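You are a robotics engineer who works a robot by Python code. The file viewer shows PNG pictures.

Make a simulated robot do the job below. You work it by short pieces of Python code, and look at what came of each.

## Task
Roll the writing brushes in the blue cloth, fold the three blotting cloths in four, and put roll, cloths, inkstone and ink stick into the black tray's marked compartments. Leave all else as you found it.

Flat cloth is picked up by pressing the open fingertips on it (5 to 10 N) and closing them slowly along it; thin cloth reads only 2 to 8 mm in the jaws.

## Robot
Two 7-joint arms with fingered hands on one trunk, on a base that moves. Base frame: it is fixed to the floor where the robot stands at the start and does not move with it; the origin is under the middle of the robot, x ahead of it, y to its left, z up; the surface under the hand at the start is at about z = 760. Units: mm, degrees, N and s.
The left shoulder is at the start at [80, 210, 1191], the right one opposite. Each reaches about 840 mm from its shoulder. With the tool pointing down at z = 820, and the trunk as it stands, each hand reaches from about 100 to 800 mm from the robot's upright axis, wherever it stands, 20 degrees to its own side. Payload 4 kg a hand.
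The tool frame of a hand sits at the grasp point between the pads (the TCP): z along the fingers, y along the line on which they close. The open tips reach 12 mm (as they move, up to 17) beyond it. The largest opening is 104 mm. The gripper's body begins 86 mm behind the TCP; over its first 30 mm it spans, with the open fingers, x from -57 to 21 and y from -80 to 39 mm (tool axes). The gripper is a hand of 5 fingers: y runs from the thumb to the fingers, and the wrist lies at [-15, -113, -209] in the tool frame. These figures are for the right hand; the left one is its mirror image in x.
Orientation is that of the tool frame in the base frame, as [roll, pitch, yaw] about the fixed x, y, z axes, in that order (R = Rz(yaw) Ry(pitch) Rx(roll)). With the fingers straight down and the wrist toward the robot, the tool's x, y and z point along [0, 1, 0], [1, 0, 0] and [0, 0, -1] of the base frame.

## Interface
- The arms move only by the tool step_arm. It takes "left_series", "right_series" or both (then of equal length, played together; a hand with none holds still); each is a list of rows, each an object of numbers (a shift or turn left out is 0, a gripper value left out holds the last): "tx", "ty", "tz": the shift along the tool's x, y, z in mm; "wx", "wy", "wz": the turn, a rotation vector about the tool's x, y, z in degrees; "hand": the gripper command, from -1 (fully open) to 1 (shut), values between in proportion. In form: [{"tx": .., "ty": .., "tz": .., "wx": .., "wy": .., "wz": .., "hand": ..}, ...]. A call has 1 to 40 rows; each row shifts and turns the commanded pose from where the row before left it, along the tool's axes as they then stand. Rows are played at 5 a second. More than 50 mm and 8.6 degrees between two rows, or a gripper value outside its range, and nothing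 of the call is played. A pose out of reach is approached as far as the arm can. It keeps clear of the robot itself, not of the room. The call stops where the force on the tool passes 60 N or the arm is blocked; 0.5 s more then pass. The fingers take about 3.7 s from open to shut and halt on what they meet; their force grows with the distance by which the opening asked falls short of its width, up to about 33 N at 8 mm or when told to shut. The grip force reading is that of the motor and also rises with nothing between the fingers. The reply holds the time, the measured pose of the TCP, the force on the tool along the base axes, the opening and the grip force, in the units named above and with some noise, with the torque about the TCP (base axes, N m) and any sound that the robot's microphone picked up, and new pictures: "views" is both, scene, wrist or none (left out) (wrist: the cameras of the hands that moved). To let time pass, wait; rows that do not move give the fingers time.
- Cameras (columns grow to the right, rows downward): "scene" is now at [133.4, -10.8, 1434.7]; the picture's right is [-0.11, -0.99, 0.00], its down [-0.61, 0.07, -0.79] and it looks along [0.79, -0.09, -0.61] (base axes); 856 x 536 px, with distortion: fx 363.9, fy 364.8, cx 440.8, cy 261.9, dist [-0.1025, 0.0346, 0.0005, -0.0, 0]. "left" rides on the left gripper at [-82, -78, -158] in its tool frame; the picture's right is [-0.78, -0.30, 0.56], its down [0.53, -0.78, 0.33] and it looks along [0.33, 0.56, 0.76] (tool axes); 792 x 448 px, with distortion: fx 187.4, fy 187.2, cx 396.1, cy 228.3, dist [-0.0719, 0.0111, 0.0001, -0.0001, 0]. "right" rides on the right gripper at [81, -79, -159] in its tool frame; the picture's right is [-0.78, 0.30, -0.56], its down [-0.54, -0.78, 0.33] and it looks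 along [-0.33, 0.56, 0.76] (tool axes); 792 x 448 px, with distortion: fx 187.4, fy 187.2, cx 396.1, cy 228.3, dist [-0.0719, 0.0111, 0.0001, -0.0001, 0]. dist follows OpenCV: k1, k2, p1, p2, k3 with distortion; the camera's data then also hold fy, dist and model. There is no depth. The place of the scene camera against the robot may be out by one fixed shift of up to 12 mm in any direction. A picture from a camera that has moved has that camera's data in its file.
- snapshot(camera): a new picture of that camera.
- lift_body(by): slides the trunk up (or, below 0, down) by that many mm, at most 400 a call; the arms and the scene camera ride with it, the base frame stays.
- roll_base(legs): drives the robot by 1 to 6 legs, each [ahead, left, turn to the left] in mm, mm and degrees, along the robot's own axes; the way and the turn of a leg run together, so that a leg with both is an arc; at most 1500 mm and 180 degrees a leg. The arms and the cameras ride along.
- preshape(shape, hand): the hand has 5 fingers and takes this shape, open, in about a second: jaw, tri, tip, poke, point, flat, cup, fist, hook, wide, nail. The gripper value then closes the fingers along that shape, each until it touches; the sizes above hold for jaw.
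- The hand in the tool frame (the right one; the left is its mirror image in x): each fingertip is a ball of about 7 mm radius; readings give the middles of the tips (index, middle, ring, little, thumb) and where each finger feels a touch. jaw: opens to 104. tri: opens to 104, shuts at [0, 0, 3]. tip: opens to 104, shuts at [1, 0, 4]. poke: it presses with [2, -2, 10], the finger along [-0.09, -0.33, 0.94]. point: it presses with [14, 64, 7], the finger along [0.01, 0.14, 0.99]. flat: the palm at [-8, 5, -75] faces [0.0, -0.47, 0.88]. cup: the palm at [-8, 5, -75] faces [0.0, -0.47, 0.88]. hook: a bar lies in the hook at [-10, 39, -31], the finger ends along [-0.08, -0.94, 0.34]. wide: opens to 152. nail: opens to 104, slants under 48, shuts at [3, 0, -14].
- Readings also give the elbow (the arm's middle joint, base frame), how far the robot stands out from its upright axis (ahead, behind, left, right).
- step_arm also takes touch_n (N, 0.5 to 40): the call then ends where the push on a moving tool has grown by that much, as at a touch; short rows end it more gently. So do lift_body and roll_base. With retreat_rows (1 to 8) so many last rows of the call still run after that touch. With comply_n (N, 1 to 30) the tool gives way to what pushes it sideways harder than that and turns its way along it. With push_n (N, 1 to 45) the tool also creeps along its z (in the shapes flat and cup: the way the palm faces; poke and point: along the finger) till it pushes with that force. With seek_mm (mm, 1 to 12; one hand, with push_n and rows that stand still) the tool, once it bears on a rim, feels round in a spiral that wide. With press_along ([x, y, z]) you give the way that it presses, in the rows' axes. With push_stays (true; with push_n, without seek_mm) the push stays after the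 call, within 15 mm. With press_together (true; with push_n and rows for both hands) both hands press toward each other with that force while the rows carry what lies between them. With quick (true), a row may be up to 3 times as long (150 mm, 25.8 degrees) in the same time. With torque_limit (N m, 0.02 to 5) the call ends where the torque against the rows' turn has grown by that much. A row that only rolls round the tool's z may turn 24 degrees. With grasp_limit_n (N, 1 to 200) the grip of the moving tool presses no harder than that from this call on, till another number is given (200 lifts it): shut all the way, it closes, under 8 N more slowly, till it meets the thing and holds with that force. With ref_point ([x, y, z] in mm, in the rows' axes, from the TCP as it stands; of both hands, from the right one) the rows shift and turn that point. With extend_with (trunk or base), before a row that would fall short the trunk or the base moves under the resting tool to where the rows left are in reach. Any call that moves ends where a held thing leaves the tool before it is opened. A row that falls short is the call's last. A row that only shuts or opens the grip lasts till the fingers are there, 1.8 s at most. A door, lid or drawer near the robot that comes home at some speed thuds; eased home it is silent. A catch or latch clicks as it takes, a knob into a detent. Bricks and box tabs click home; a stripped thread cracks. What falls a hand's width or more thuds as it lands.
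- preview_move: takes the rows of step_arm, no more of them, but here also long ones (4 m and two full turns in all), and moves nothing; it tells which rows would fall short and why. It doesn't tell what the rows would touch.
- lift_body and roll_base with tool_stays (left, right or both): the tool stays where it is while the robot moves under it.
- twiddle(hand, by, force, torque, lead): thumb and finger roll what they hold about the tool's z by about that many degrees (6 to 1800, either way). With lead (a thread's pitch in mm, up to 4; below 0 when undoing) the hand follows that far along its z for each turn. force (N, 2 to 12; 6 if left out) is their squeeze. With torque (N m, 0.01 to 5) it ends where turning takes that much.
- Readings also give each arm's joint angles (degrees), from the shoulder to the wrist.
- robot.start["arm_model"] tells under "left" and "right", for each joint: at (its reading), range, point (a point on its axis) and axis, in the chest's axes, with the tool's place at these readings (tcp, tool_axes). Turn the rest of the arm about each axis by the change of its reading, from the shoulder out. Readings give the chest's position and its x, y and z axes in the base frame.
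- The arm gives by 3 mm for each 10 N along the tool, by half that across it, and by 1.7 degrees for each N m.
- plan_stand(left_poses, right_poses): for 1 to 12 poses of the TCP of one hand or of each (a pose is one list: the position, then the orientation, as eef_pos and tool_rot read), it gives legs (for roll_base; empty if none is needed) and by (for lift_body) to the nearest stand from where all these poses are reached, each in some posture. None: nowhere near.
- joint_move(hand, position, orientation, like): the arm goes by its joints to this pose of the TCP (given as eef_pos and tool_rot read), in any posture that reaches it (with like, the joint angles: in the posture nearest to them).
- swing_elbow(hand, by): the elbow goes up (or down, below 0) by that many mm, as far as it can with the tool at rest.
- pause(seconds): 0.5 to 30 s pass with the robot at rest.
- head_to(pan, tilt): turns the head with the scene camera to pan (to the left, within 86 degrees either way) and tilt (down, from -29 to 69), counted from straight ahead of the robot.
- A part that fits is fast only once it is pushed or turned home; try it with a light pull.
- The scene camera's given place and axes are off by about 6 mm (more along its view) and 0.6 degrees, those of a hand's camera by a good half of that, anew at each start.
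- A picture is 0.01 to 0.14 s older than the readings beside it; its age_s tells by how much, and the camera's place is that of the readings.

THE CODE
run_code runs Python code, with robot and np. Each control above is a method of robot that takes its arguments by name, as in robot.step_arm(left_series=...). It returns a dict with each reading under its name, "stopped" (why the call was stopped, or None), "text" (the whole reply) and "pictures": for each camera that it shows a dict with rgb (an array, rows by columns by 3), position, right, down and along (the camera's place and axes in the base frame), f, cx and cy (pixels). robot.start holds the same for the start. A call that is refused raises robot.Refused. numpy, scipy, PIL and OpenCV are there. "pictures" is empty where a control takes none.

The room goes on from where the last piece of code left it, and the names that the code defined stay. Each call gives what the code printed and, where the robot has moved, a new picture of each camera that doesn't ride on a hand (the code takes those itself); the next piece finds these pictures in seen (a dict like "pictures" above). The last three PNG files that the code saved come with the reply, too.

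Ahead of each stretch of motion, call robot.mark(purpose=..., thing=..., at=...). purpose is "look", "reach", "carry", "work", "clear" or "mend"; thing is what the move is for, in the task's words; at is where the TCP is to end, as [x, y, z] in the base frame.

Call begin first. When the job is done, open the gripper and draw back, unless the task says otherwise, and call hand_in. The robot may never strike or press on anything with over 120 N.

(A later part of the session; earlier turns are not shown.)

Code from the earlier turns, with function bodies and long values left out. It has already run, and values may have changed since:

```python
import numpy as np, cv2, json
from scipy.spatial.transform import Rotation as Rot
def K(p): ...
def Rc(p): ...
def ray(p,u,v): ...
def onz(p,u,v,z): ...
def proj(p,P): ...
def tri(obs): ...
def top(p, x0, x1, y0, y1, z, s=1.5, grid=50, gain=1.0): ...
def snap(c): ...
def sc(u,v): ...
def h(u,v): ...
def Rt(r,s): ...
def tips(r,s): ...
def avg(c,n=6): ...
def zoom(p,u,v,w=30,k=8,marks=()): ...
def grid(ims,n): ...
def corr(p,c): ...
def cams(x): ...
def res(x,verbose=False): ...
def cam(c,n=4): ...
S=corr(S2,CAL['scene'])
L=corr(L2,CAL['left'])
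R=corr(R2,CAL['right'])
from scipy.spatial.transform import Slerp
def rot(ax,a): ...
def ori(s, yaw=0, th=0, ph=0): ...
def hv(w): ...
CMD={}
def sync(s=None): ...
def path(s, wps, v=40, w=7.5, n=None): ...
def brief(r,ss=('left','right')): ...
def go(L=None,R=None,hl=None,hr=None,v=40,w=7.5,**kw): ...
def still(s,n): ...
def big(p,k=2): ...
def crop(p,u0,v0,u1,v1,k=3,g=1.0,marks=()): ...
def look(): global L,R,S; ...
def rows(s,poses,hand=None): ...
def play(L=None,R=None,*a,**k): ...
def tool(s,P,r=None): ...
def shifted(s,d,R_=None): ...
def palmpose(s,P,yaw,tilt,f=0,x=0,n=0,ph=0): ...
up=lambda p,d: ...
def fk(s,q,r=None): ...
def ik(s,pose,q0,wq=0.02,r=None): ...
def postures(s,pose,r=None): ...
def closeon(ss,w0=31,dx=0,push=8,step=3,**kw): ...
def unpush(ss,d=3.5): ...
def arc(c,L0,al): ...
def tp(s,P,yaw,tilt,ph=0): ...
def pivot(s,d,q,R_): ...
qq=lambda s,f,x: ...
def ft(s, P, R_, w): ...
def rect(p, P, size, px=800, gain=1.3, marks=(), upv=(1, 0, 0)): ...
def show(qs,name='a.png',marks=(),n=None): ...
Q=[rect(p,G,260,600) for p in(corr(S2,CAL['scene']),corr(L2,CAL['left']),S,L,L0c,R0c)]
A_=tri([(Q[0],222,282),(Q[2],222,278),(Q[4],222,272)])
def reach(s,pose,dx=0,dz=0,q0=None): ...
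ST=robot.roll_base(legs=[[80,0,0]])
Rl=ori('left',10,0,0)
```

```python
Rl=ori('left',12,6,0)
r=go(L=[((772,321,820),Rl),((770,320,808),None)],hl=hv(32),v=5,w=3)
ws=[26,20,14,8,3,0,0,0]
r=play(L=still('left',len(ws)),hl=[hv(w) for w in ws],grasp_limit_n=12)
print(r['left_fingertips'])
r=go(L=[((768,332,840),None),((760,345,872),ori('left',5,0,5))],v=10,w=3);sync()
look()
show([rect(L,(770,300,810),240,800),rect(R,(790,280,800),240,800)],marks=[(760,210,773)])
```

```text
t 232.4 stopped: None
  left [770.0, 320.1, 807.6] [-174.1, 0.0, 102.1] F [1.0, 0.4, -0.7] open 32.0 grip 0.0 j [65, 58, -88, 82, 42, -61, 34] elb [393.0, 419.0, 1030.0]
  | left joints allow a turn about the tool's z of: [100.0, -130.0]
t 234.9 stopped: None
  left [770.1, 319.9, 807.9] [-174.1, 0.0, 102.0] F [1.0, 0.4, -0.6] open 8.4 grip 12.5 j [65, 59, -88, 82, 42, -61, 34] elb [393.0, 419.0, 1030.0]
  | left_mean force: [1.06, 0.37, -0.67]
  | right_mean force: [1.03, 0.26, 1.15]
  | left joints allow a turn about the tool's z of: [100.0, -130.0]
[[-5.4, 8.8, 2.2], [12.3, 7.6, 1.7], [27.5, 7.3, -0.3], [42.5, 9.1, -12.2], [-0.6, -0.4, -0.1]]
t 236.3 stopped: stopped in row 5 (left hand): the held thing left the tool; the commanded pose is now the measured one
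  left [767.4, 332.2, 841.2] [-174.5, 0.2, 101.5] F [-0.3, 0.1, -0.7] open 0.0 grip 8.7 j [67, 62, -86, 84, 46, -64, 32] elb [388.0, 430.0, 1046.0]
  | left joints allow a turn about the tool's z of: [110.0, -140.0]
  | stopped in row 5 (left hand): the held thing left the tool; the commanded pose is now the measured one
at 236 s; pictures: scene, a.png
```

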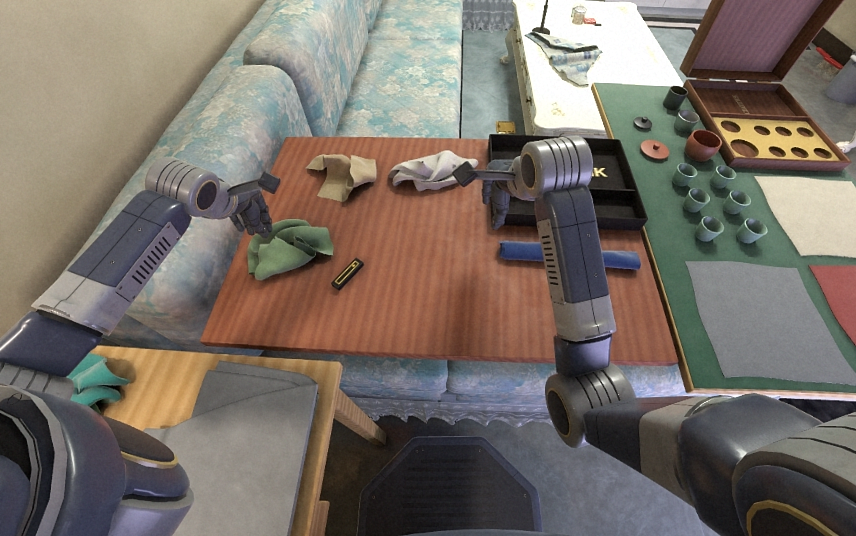

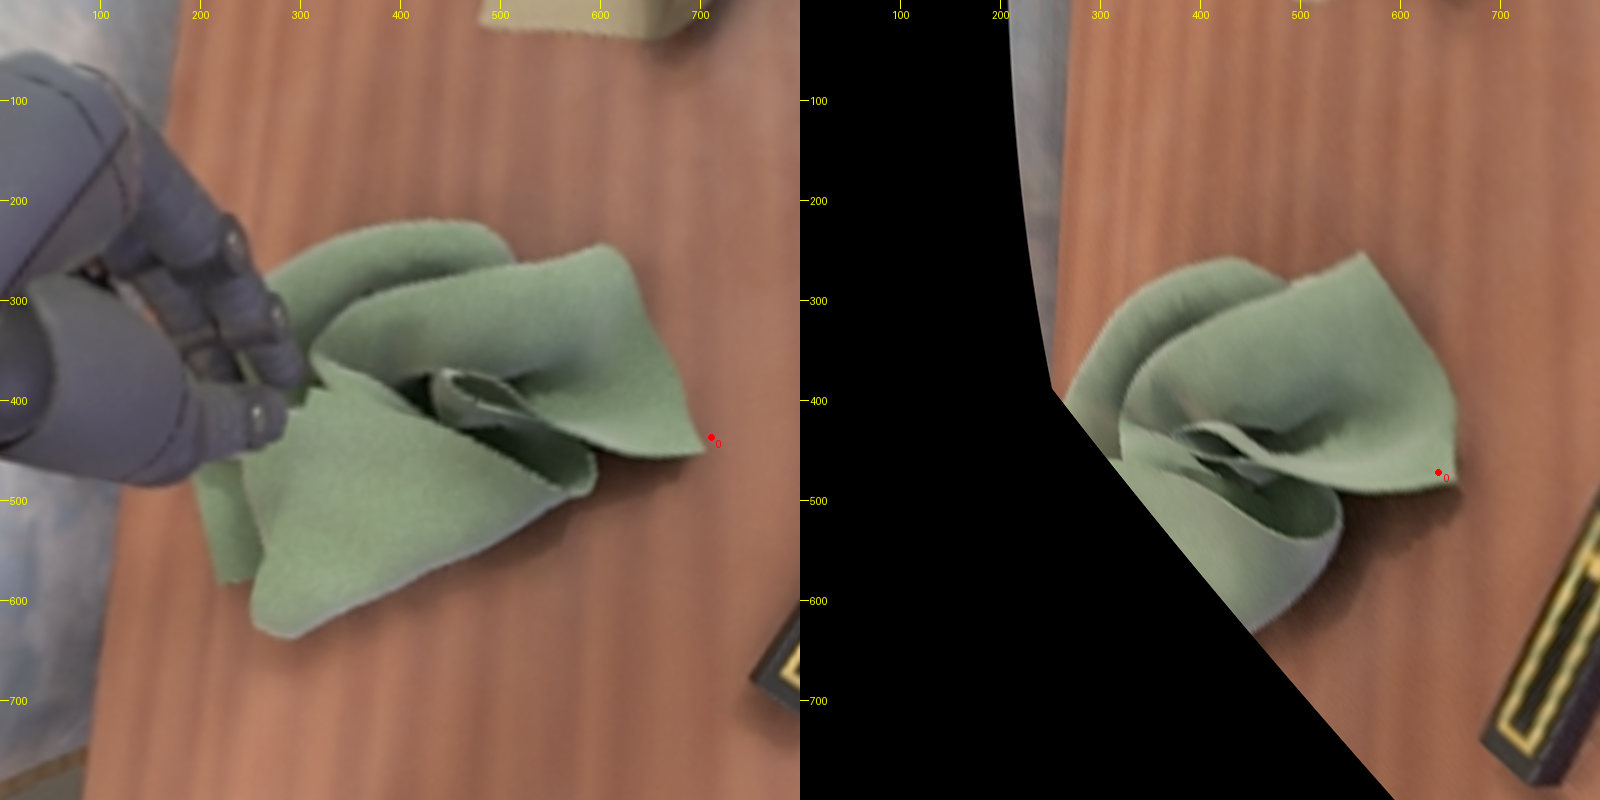

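```python
robot.mark(purpose='mend',thing='corner of the green blotting cloth',at=[762,316,798])
Lq=rect(L,(770,310,805),170,600)
r=go(L=[((768,326,840),ori('left',12,6,0))]*1,hl=hv(46),v=1,w=3);sync()
look()
Q=[rect(L,(770,310,805),170,600),rect(S,(770,310,805),170,600),Lq]
show(Q,marks=[A_[0]])
```

```text
t 238.0 stopped: None
  left [767.8, 326.5, 840.1] [-173.9, 0.1, 102.0] F [0.0, 0.0, -0.4] open 44.8 grip 0.1 j [66, 62, -86, 84, 45, -65, 33] elb [393.0, 428.0, 1045.0]
  | left joints allow a turn about the tool's z of: [110.0, -130.0]
at 238 s; pictures: scene, a.png
```

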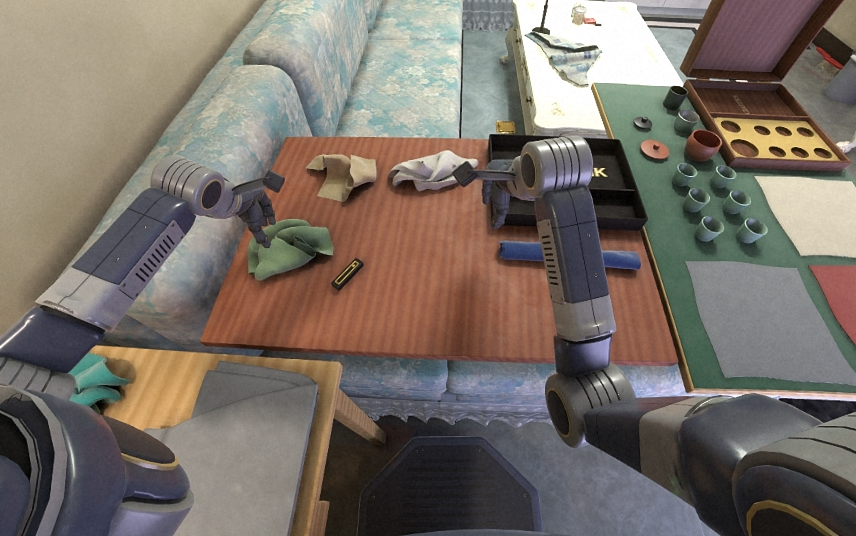

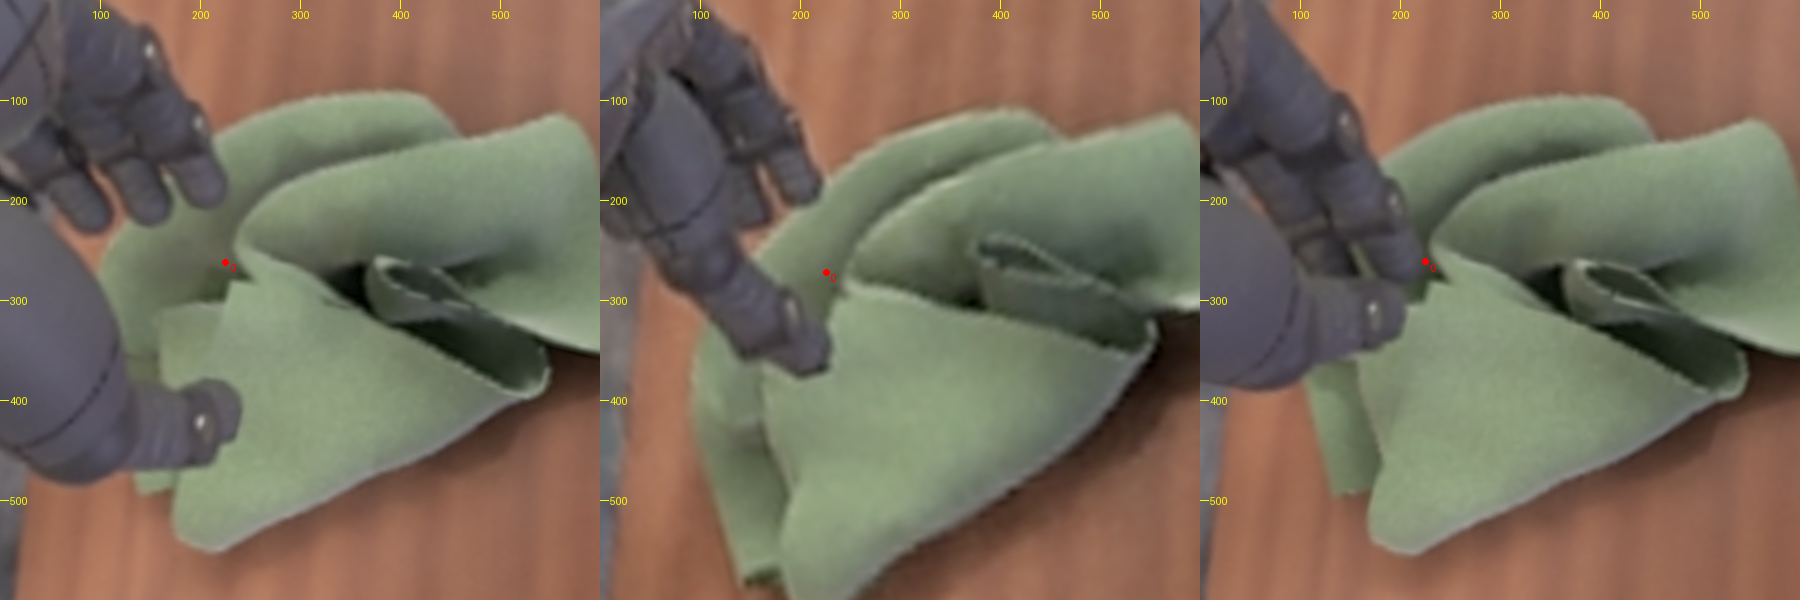

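```python
robot.mark(purpose='reach',thing='corner of the green blotting cloth',at=[770,222,773])
Rl=ori('left',33,0,0)
r=go(L=[((764,270,838),ori('left',25,2,0)),((766,220,805),Rl)],hl=hv(36),v=14,w=4);sync()
look()
Q=[rect(L,(765,215,772),130,600),rect(R,(765,215,772),130,600),rect(S,(765,215,772),130,600)]
show(Q,marks=[(760,210,773)])
```

```text
t 240.8 stopped: None
  left [766.3, 219.3, 804.2] [-180.0, -0.2, 123.2] F [0.7, 0.1, -0.3] open 34.8 grip 0.0 j [50, 52, -89, 89, 16, -80, 76] elb [439.0, 371.0, 1000.0]
  | left joints allow a turn about the tool's z of: [180.0, -140.0]
at 241 s; pictures: scene, a.png
```

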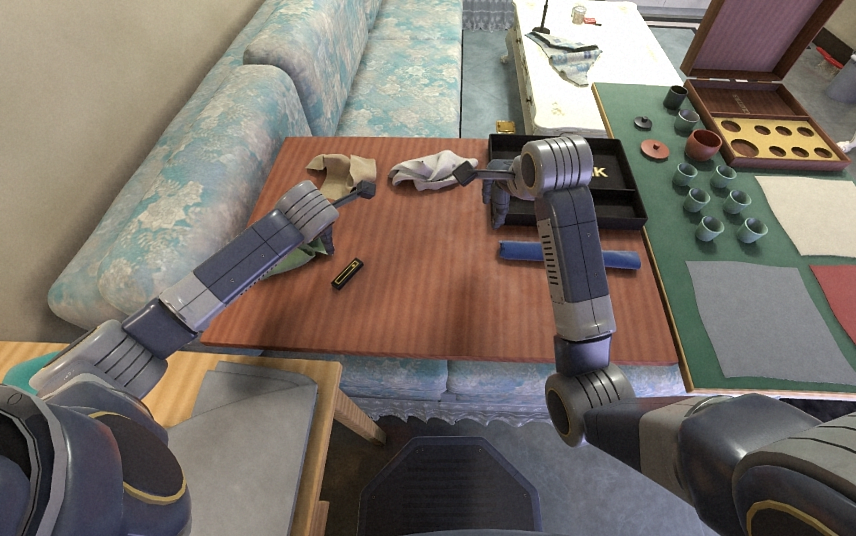

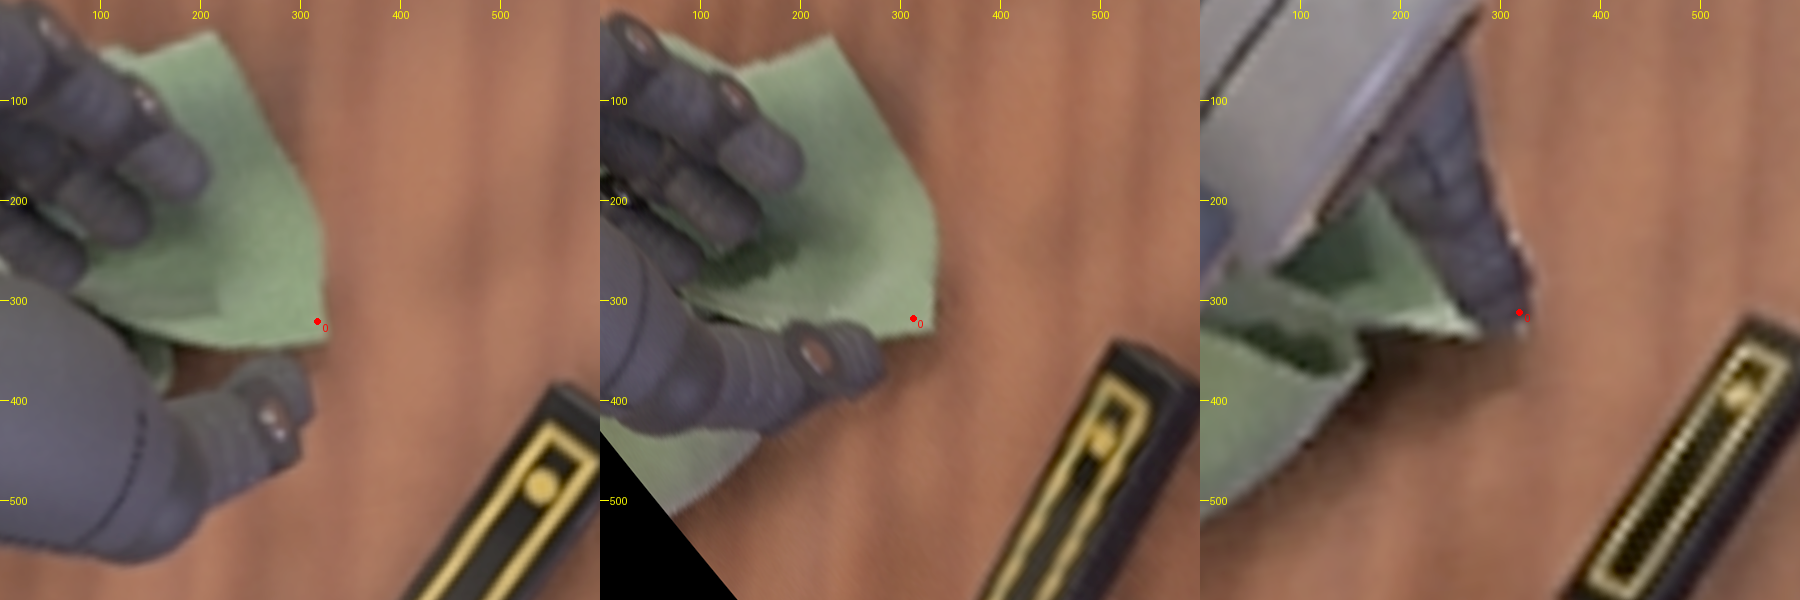

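```python
B_,e=tri([(Q[0],327,343),(Q[1],332,330)]);print(B_,e)
Rl=ori('left',33,-0.8,0)
r=go(L=[((772,229,790),Rl),((772,229,776),None)],hl=hv(40),v=6)
r=play(L=still('left',6),push_n=8)
print(tips(r,'left').round().tolist())
r=closeon(['left'],37,0,8,3.5)
print(r['left_fingertips'])
unpush(['left'])
robot.mark(purpose='work',thing='shake out the green blotting cloth',at=[740,150,1100])
r=go(L=[((772,229,795),None),((770,225,840),ori('left',25,0,0))],v=12,w=3);sync()
look()
show([rect(L,(775,260,800),260,700),rect(R,(775,260,800),260,700)])
```

```text
[756.68787836 208.9242496  769.2779721 ] [1.3, 1.3]
t 242.7 stopped: None
  left [771.5, 228.6, 776.3] [179.3, 0.3, 122.6] F [2.2, 0.8, 0.7] open 39.2 grip 0.0 j [51, 49, -91, 86, 13, -74, 75] elb [429.0, 368.0, 991.0]
  | left joints allow a turn about the tool's z of: [60.0, -120.0]
t 244.3 stopped: None
  left [772.2, 228.7, 772.5] [179.3, 0.5, 122.5] F [0.8, 0.7, 9.5] open 40.0 grip 0.1 j [51, 49, -91, 85, 13, -73, 75] elb [429.0, 367.0, 989.0]
  | left_mean force: [1.33, 0.82, 5.98]
  | left_touch: [-, -, -, -, [-3.6, -32.0, 12.0]]
  | right_mean force: [1.51, 0.36, 1.24]
  | left joints allow a turn about the tool's z of: [60.0, -120.0]
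[[798.0, 238.0, 769.0], [789.0, 251.0, 768.0], [780.0, 267.0, 773.0], [773.0, 281.0, 785.0], [748.0, 214.0, 769.0]]
t 248.9 stopped: None
  left [773.0, 228.3, 771.1] [178.9, 0.6, 122.6] F [1.4, 0.5, 7.5] open 11.2 grip 12.3 j [51, 48, -91, 85, 12, -73, 75] elb [428.0, 366.0, 988.0]
  | left_mean force: [1.96, 1.09, 7.64]
  | right_mean force: [1.99, 0.99, 1.29]
  | left joints allow a turn about the tool's z of: [60.0, -120.0]
[[-5.0, 12.1, 3.2], [10.8, 10.6, 2.3], [28.0, 8.8, -0.3], [42.8, 9.6, -11.6], [-1.2, -3.8, 0.0]]
t 251.1 stopped: None
  left [769.5, 225.6, 839.1] [-179.9, -0.4, 115.2] F [0.2, 0.9, -0.6] open 8.4 grip 12.2 j [53, 55, -87, 93, 22, -79, 66] elb [435.0, 387.0, 1014.0]
  | left joints allow a turn about the tool's z of: [190.0, -140.0]
at 251 s; pictures: scene, a.png
```

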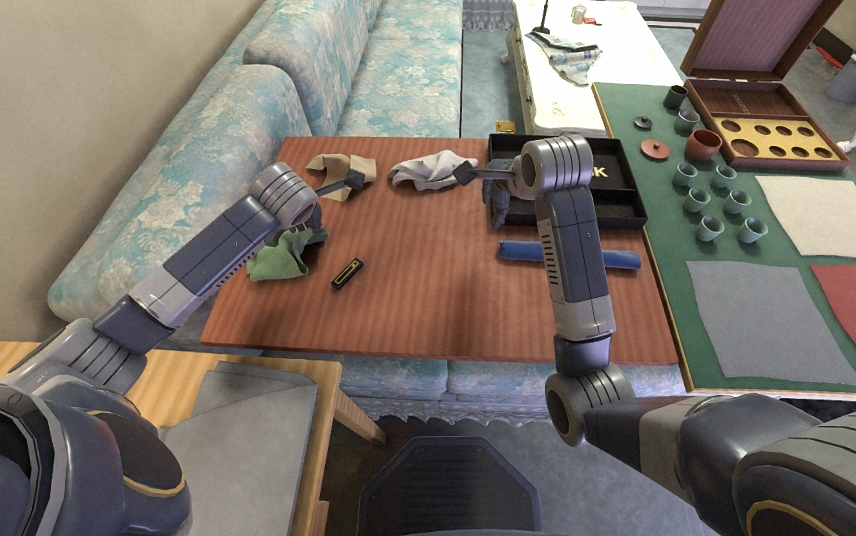

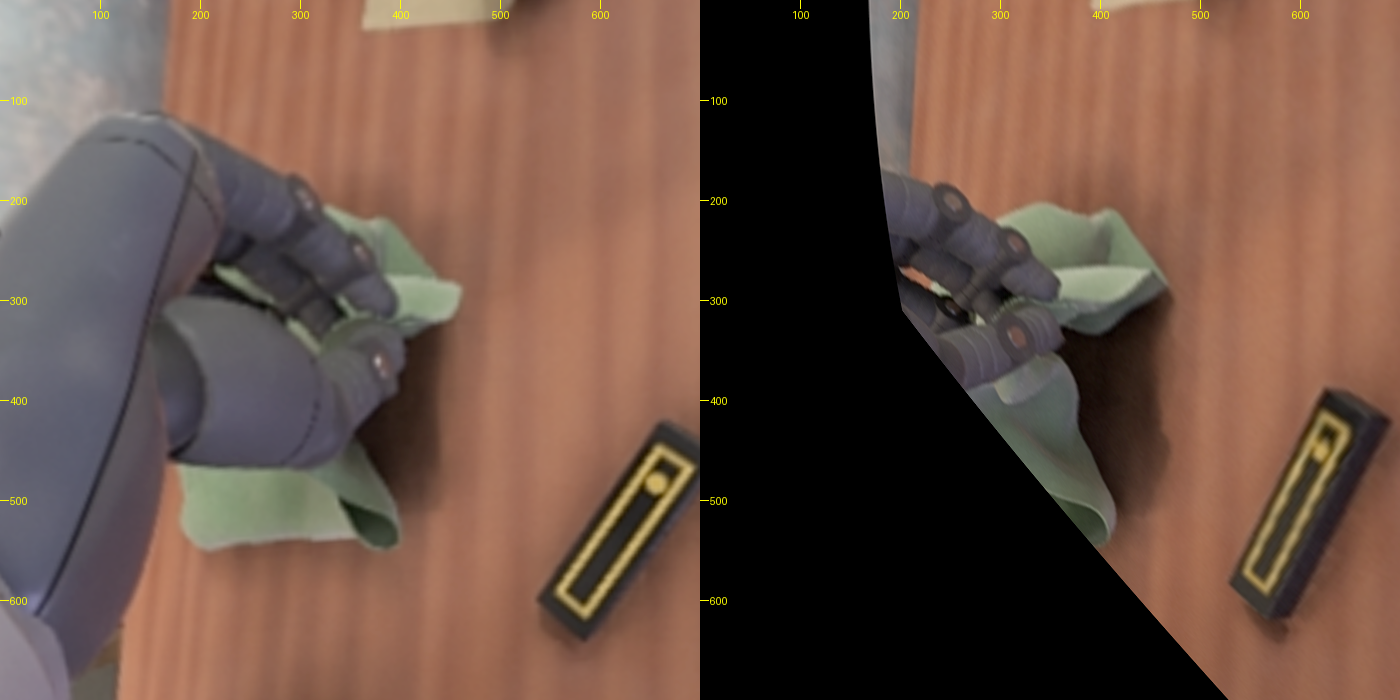

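```python
Lw=[((775,260,960),ori('left',10,-12,0)),((770,250,1105),ori('left',-8,-30,0)),((740,110,1125),ori('left',-20,-35,0))]
r=go(L=Lw,v=26,w=5,prev=True)
if r['text'].startswith('every'):
    r=go(L=Lw,v=26,w=5);sync()
    ST=robot.pause(seconds=1)
    look()
    Q=[rect(S,(740,110,940),440,800,upv=(0,0,1)),rect(R,(740,110,940),440,800,upv=(0,0,1))]
    show(Q)
```

```text
every row is in reach
left fingertips at the last pose, as now bent (base frame): [[748.0, 101.0, 1128.0], [753.0, 117.0, 1128.0], [755.0, 135.0, 1129.0], [755.0, 151.0, 1140.0], [738.0, 110.0, 1122.0]]
t 255.9 stopped: None
  left [739.8, 109.7, 1125.3] [145.2, 0.3, 70.0] F [2.7, 1.0, 0.6] open 5.4 grip 12.1 j [60, 73, -67, 124, 43, -60, 41] elb [428.0, 434.0, 1090.0]
  | left joints allow a turn about the tool's z of: [190.0, -60.0]
at 258 s; pictures: scene, a.png
```

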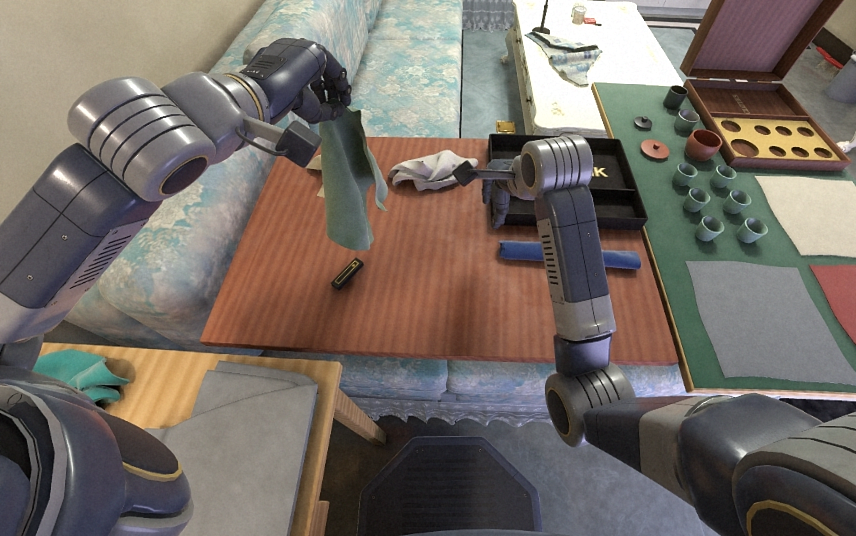

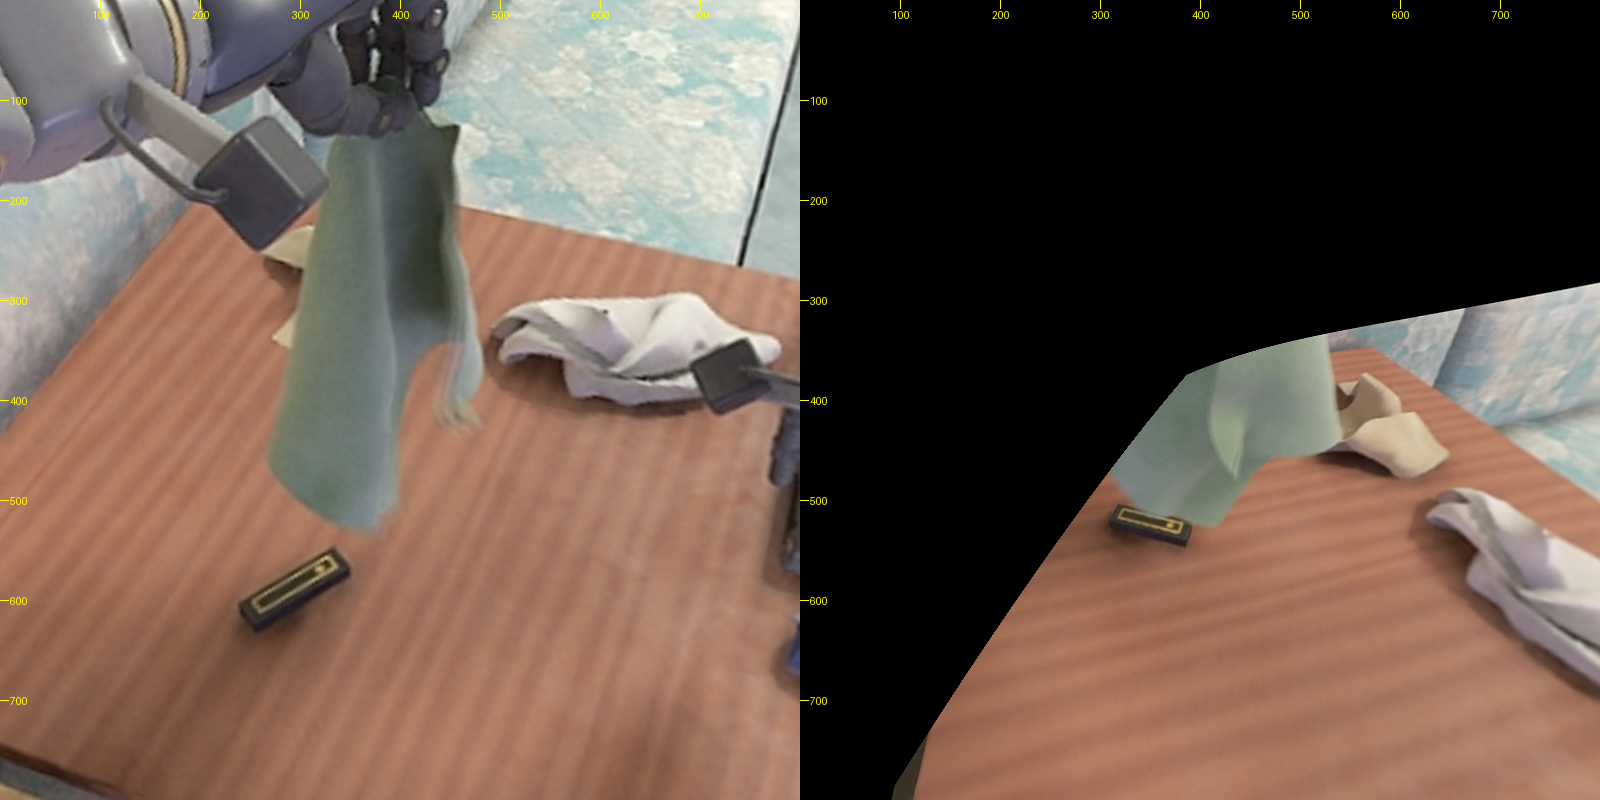

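```python
ST=robot.pause(seconds=1.5)
def look1():
    global S,L,R
    S=cam('scene',1);R=cam('right',1);L=cam('left',1)
look1()
C0=(740,90,950)
Q=[rect(p,C0,330,600,upv=(0,0,1)) for p in(S,R,L)]
show(Q)
```

```text
at 261 s; pictures: scene, a.png
```

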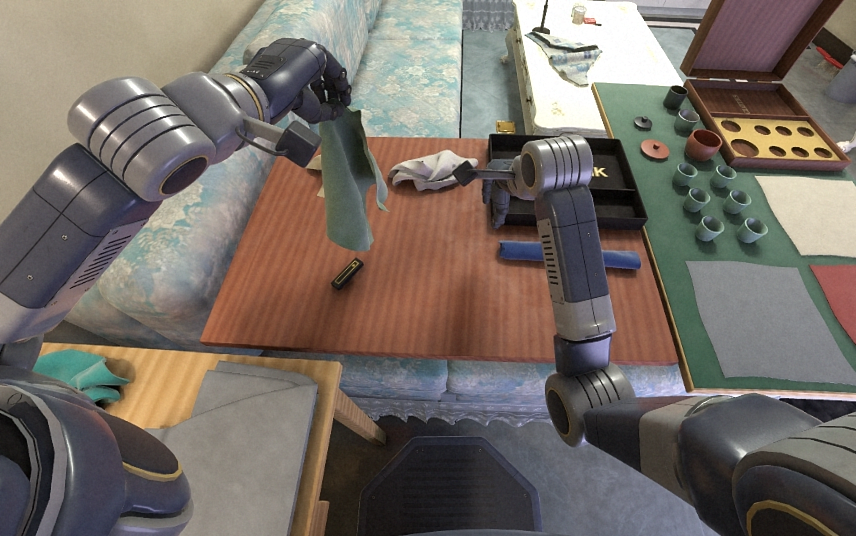

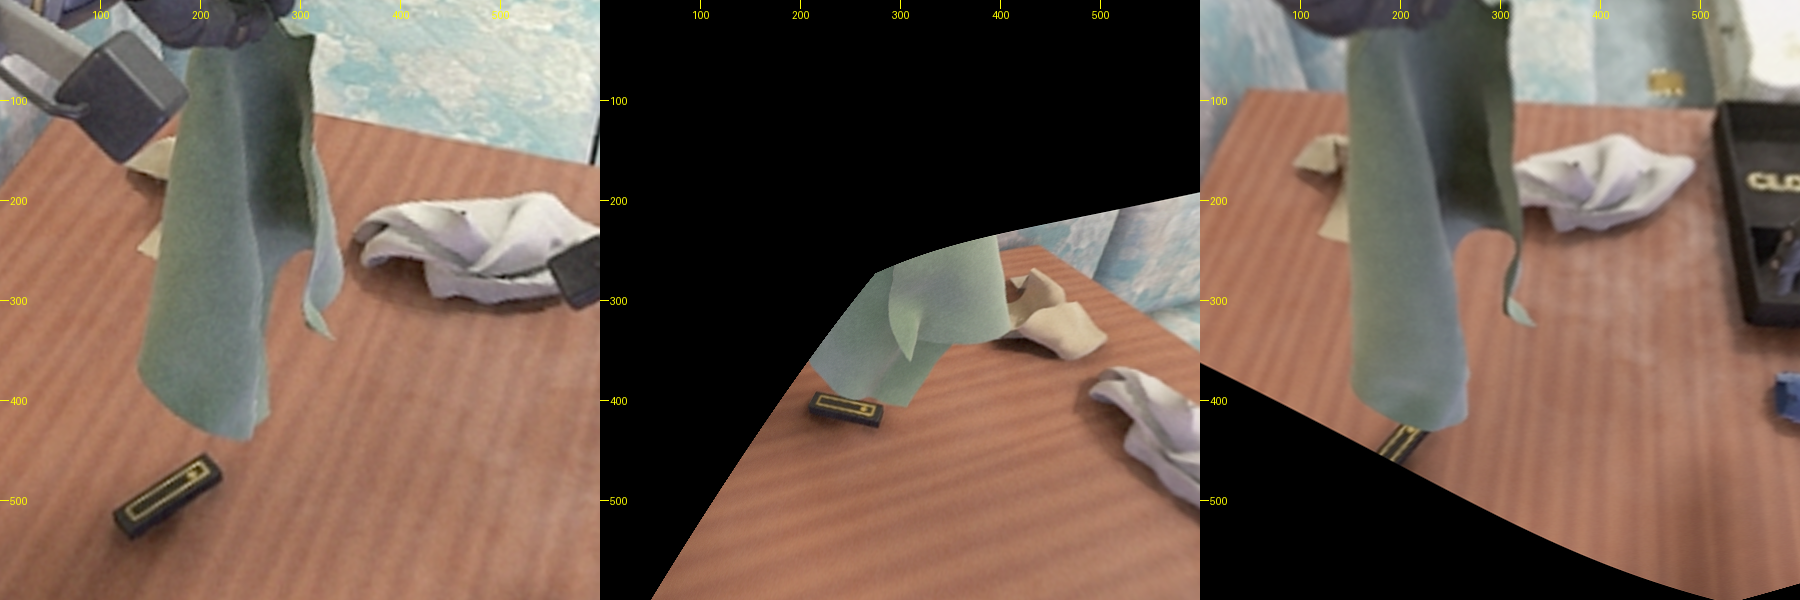

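```python
Tp,e=tri([(Q[0],334,339),(Q[1],310,362),(Q[2],337,325)]);print('tip',Tp.round(),e,np.linalg.norm(Tp-ST['left_eef_pos']))
print('edge bulge',tri([(Q[0],304,305),(Q[1],289,310),(Q[2],305,290)]))
print('bottom edge',tri([(Q[0],342,280),(Q[1],360,344),(Q[2],321,255)]))
print('far',tri([(Q[0],305,251),(Q[1],408,333),(Q[2],292,229)]))
print('lowest',tri([(Q[0],267,418),(Q[1],307,407),(Q[2],266,415)]))
print('low2',tri([(Q[0],250,440),(Q[1],255,398),(Q[2],250,428)]))
show([rect(p,Tp+[0,0,25],130,600,upv=(0,0,1)) for p in(S,R,L)],marks=[Tp])
```

```text
tip [738.  69. 924.] [1.1, 1.4, 1.0] 204.99979287669862
edge bulge (array([737.1073043 ,  86.38833375, 951.17796108]), [1.2, 5.9, 7.0])
bottom edge (array([780.65585767,  75.83636534, 925.36362561]), [2.9, 10.3, 7.6])
far (array([837.35694837, 103.81371784, 889.29971207]), [8.5, 4.9, 6.8])
lowest (array([744.1590211 , 113.51514003, 819.58875846]), [7.0, 11.8, 18.3])
low2 (array([711.93452803, 118.71110634, 844.06998793]), [5.4, 2.8, 7.4])
at 261 s; pictures: a.png
```

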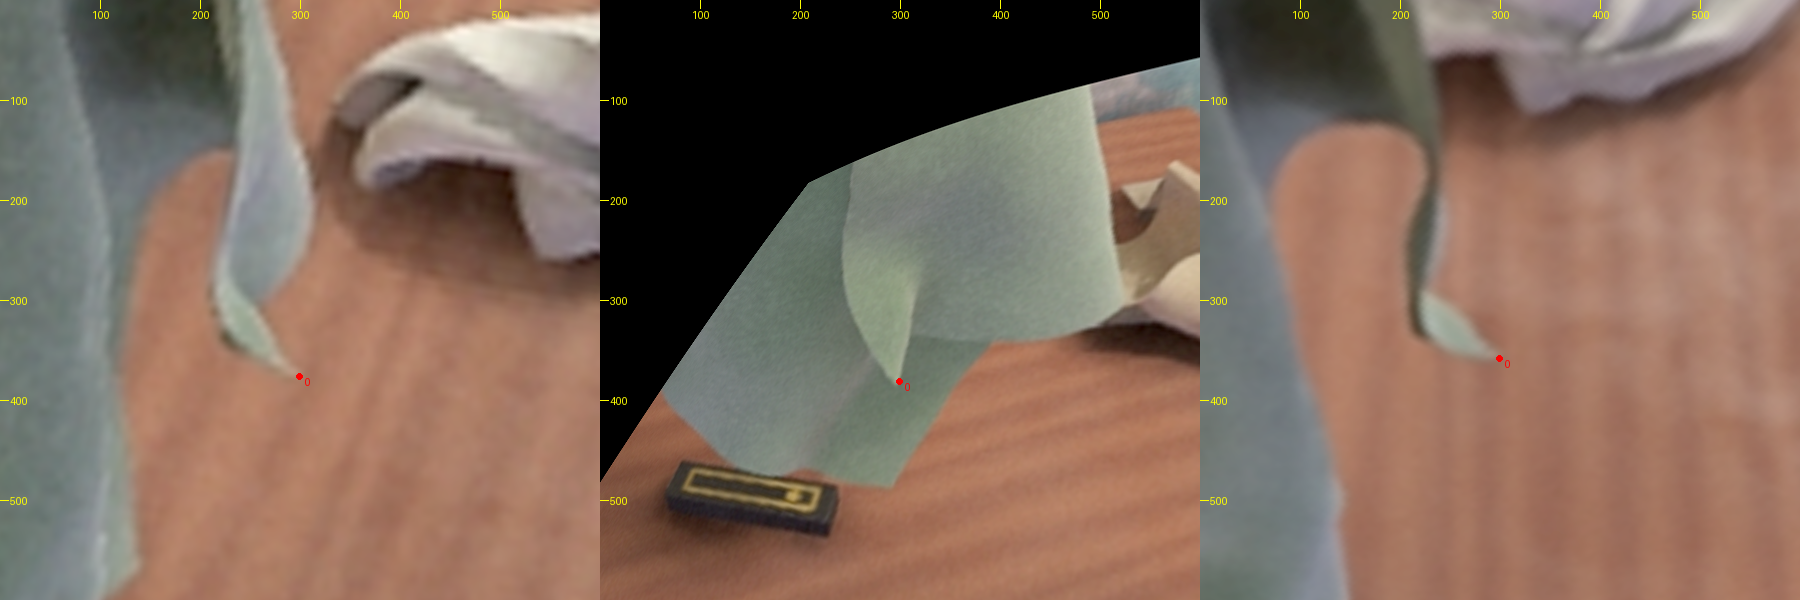

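```python
robot.mark(purpose='reach',thing='second corner of the green blotting cloth',at=[757,81,948])
def frame(z,x):
    z=np.array(z,float);z/=np.linalg.norm(z);x=np.array(x,float);x-=z*(x@z);x/=np.linalg.norm(x);return np.c_[x,np.cross(z,x),z]
Rg=frame((np.cos(np.radians(30)),np.sin(np.radians(30)),-0.2),(0,0,1))
Rmid=Slerp([0,1],Rot.from_matrix([CMD['right'][1],Rg]))(0.6).as_matrix()
Rw=[((700,-40,930),Rmid),((685,65,952),Rg)]
r=go(R=Rw,v=24,w=6,prev=True)
if r['text'].startswith('every'):
    r=go(R=Rw,hr=hv(32),v=24,w=6);sync()
    look1()
    Q=[rect(p,Tp+[0,0,20],170,600,upv=(0,0,1)) for p in(S,R,L)];show(Q,marks=[Tp,(757,81,948)])
```

```text
every row is in reach
right fingertips at the last pose, as now bent (base frame): [[704.0, 42.0, 957.0], [701.0, 40.0, 941.0], [695.0, 37.0, 925.0], [683.0, 28.0, 912.0], [672.0, 92.0, 952.0]]
t 265.4 stopped: None
  right [685.4, 64.8, 952.4] [179.5, -78.8, 30.5] F [2.1, 3.7, 0.4] open 30.8 grip 0.0 j [-48, 13, -19, 91, -74, -78, 157] elb [338.0, -208.0, 890.0]
  | right joints allow a turn about the tool's z of: [220.0, -90.0]
at 265 s; pictures: scene, a.png
```

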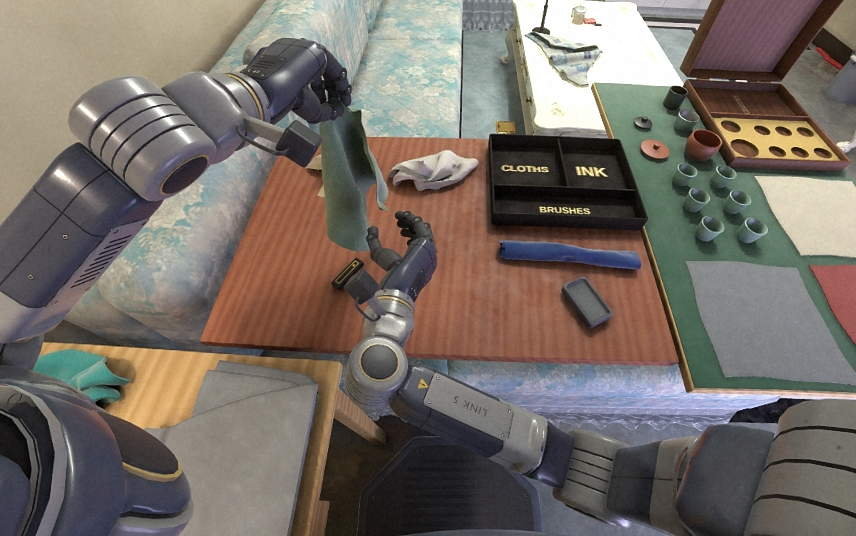

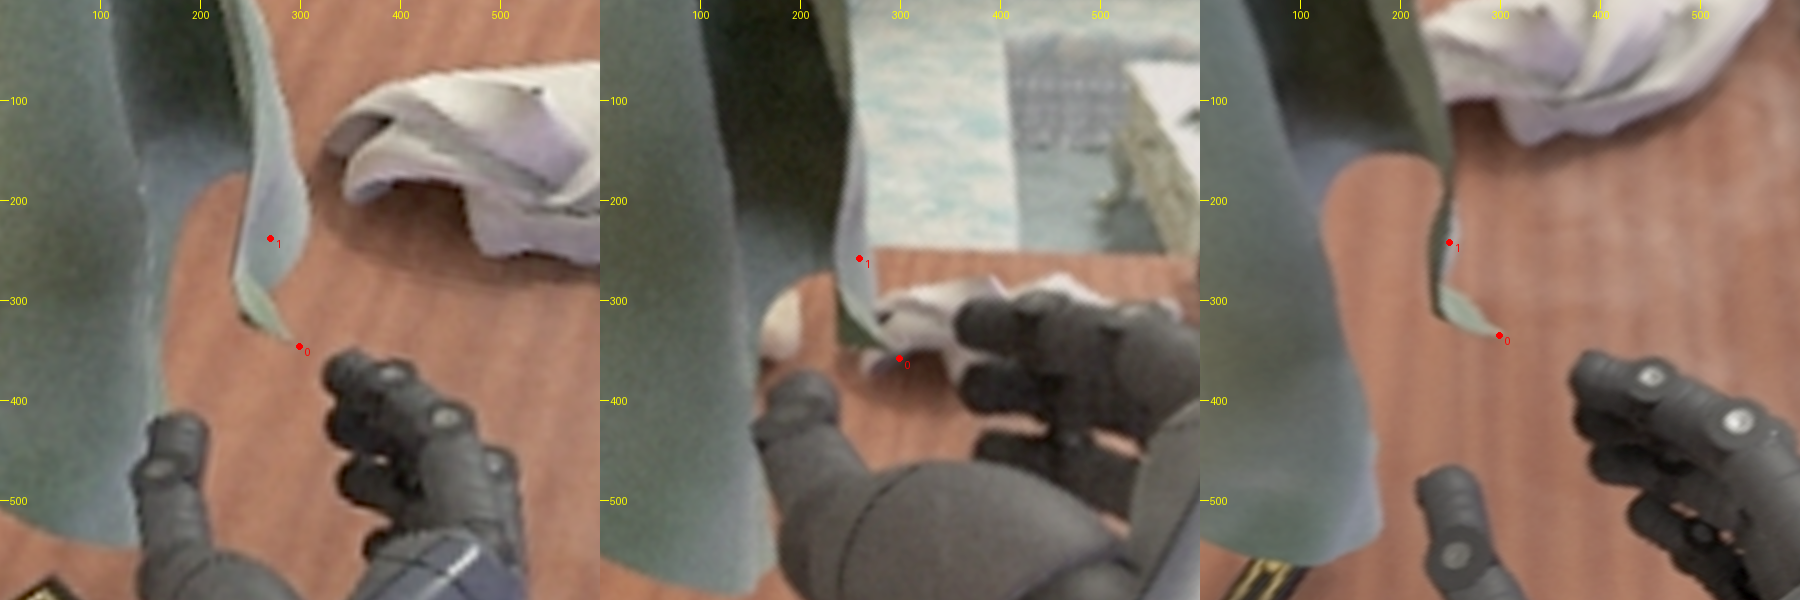

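```python
r=go(R=[((722,79,950),None),((760,82,947),None)],v=11);sync()
look1();Q1=[rect(p,Tp+[0,0,20],170,600,upv=(0,0,1)) for p in(R,L)]
ws=[26,20,14,8,3,0,0,0]
r=play(R=still('right',len(ws)),hr=[hv(w) for w in ws],grasp_limit_n=12)
print(r['right_fingertips'])
look1();show(Q1+[rect(p,Tp+[0,0,20],170,600,upv=(0,0,1)) for p in(R,)])
```

```text
t 267.6 stopped: None
  right [759.5, 82.0, 946.2] [179.5, -78.8, 30.6] F [0.6, 2.0, 0.4] open 30.8 grip 0.1 j [-44, 22, -16, 78, -70, -69, 159] elb [374.0, -178.0, 902.0]
  | right joints allow a turn about the tool's z of: [230.0, -240.0]
t 270.5 stopped: None
  right [759.3, 82.0, 946.1] [179.5, -78.7, 30.6] F [0.6, 2.1, 0.4] open 6.8 grip 11.8 j [-44, 22, -16, 78, -70, -69, 159] elb [374.0, -178.0, 902.0]
  | left_mean force: [2.36, 0.91, 0.24]
  | right_mean force: [0.51, 2.03, 0.37]
  | right joints allow a turn about the tool's z of: [230.0, -240.0]
[[5.7, 8.4, 3.7], [-10.2, 8.4, 1.6], [-28.1, 6.6, 0.5], [-43.0, 8.3, -12.5], [-0.3, -1.0, -0.8]]
at 271 s; pictures: scene, a.png
```

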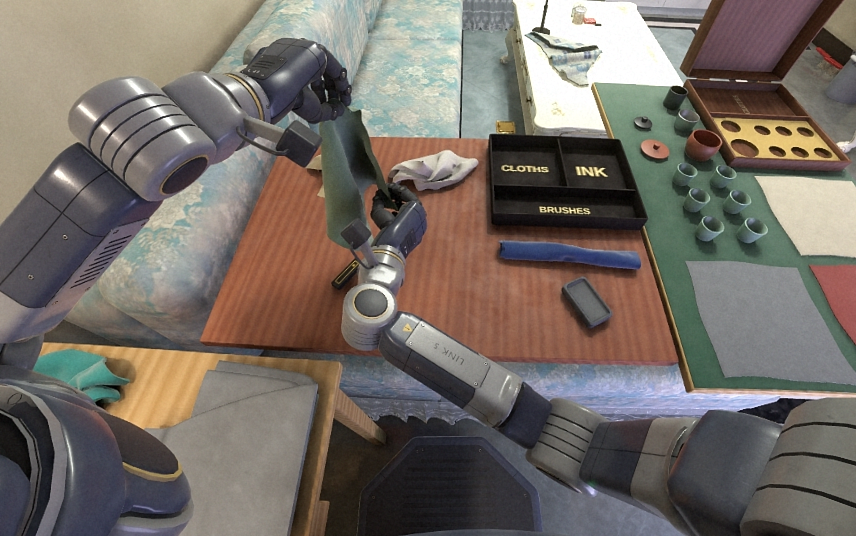

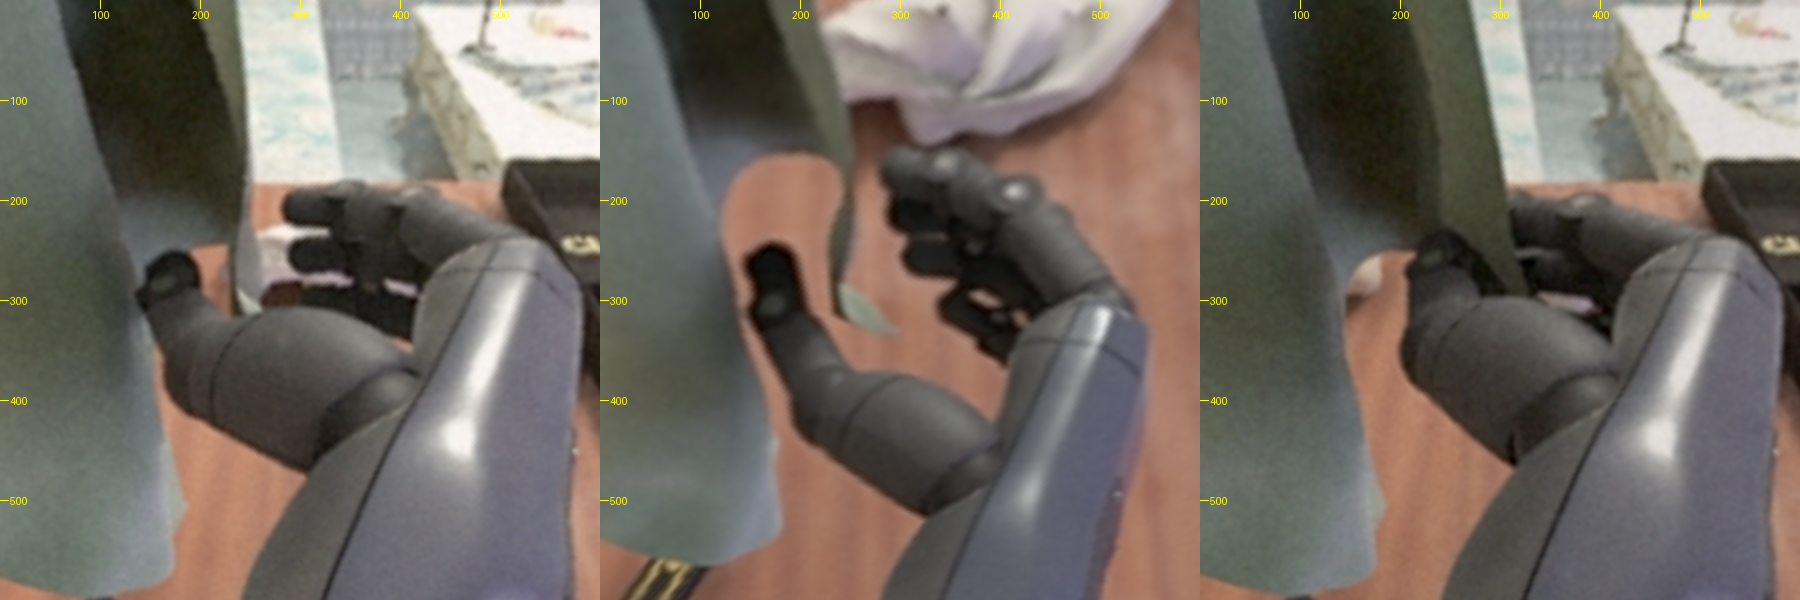

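```python
look()
print({k:(np.round(v,1) if isinstance(v,(list,np.ndarray,float)) else v) for k,v in ST.items() if k not in ('pictures','text')} if False else ST['text'])
from PIL import Image
Image.fromarray(S['rgb']).save('s.png'); Image.fromarray(L['rgb']).save('l.png'); Image.fromarray(R['rgb']).save('r.png')
import inspect
```

```text
t: 270.5
left_eef_pos: [740.1, 110.2, 1125.2]
left_tool_rot: [145.2, 0.4, 70.0]
left_wrist_force: [2.3, 0.8, 0.2]
left_mean force: [2.36, 0.91, 0.24]
left_moment: [0.08, 0.35, -0.35]
left_opening: 5.4
left_gripper_force: 12.6
left_shape: jaw
left_fingertips: [[-5.6, 10.7, 4.0], [10.8, 8.2, 3.3], [27.4, 6.2, 0.0], [43.1, 7.2, -11.7], [-1.9, -2.4, 1.5]]
left_joint angles: [60.0, 72.7, -67.1, 124.0, 43.0, -60.3, 40.7]
left_elbow: [428.0, 434.0, 1090.0]
right_eef_pos: [759.3, 82.0, 946.1]
right_tool_rot: [179.5, -78.7, 30.6]
right_wrist_force: [0.6, 2.1, 0.4]
right_mean force: [0.51, 2.03, 0.37]
right_moment: [-0.11, -0.08, -0.23]
right_opening: 6.8
right_gripper_force: 11.8
right_shape: jaw
right_fingertips: [[5.7, 8.4, 3.7], [-10.2, 8.4, 1.6], [-28.1, 6.6, 0.5], [-43.0, 8.3, -12.5], [-0.3, -1.0, -0.8]]
right_joint angles: [-43.9, 22.2, -15.8, 78.5, -70.5, -69.2, 159.0]
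right_elbow: [374.0, -178.0, 902.0]
right joints allow a turn about the tool's z of: [230.0, -240.0]
trunk travel left (down, up): [-562.0, 278.0]
robot x, y, heading: [220.7, -31.0, -0.1]
stands out: [560.0, 270.0, 540.0, 300.0]
chest position: [224.0, -29.2, 1186.4]
chest axes: [[1.0, -0.0009, -0.0021], [0.0009, 1.0, -0.0012], [0.0021, 0.0012, 1.0]]
head pan, tilt: [0.0, 56.9]
at 271 s; pictures: s.png, l.png, r.png
```

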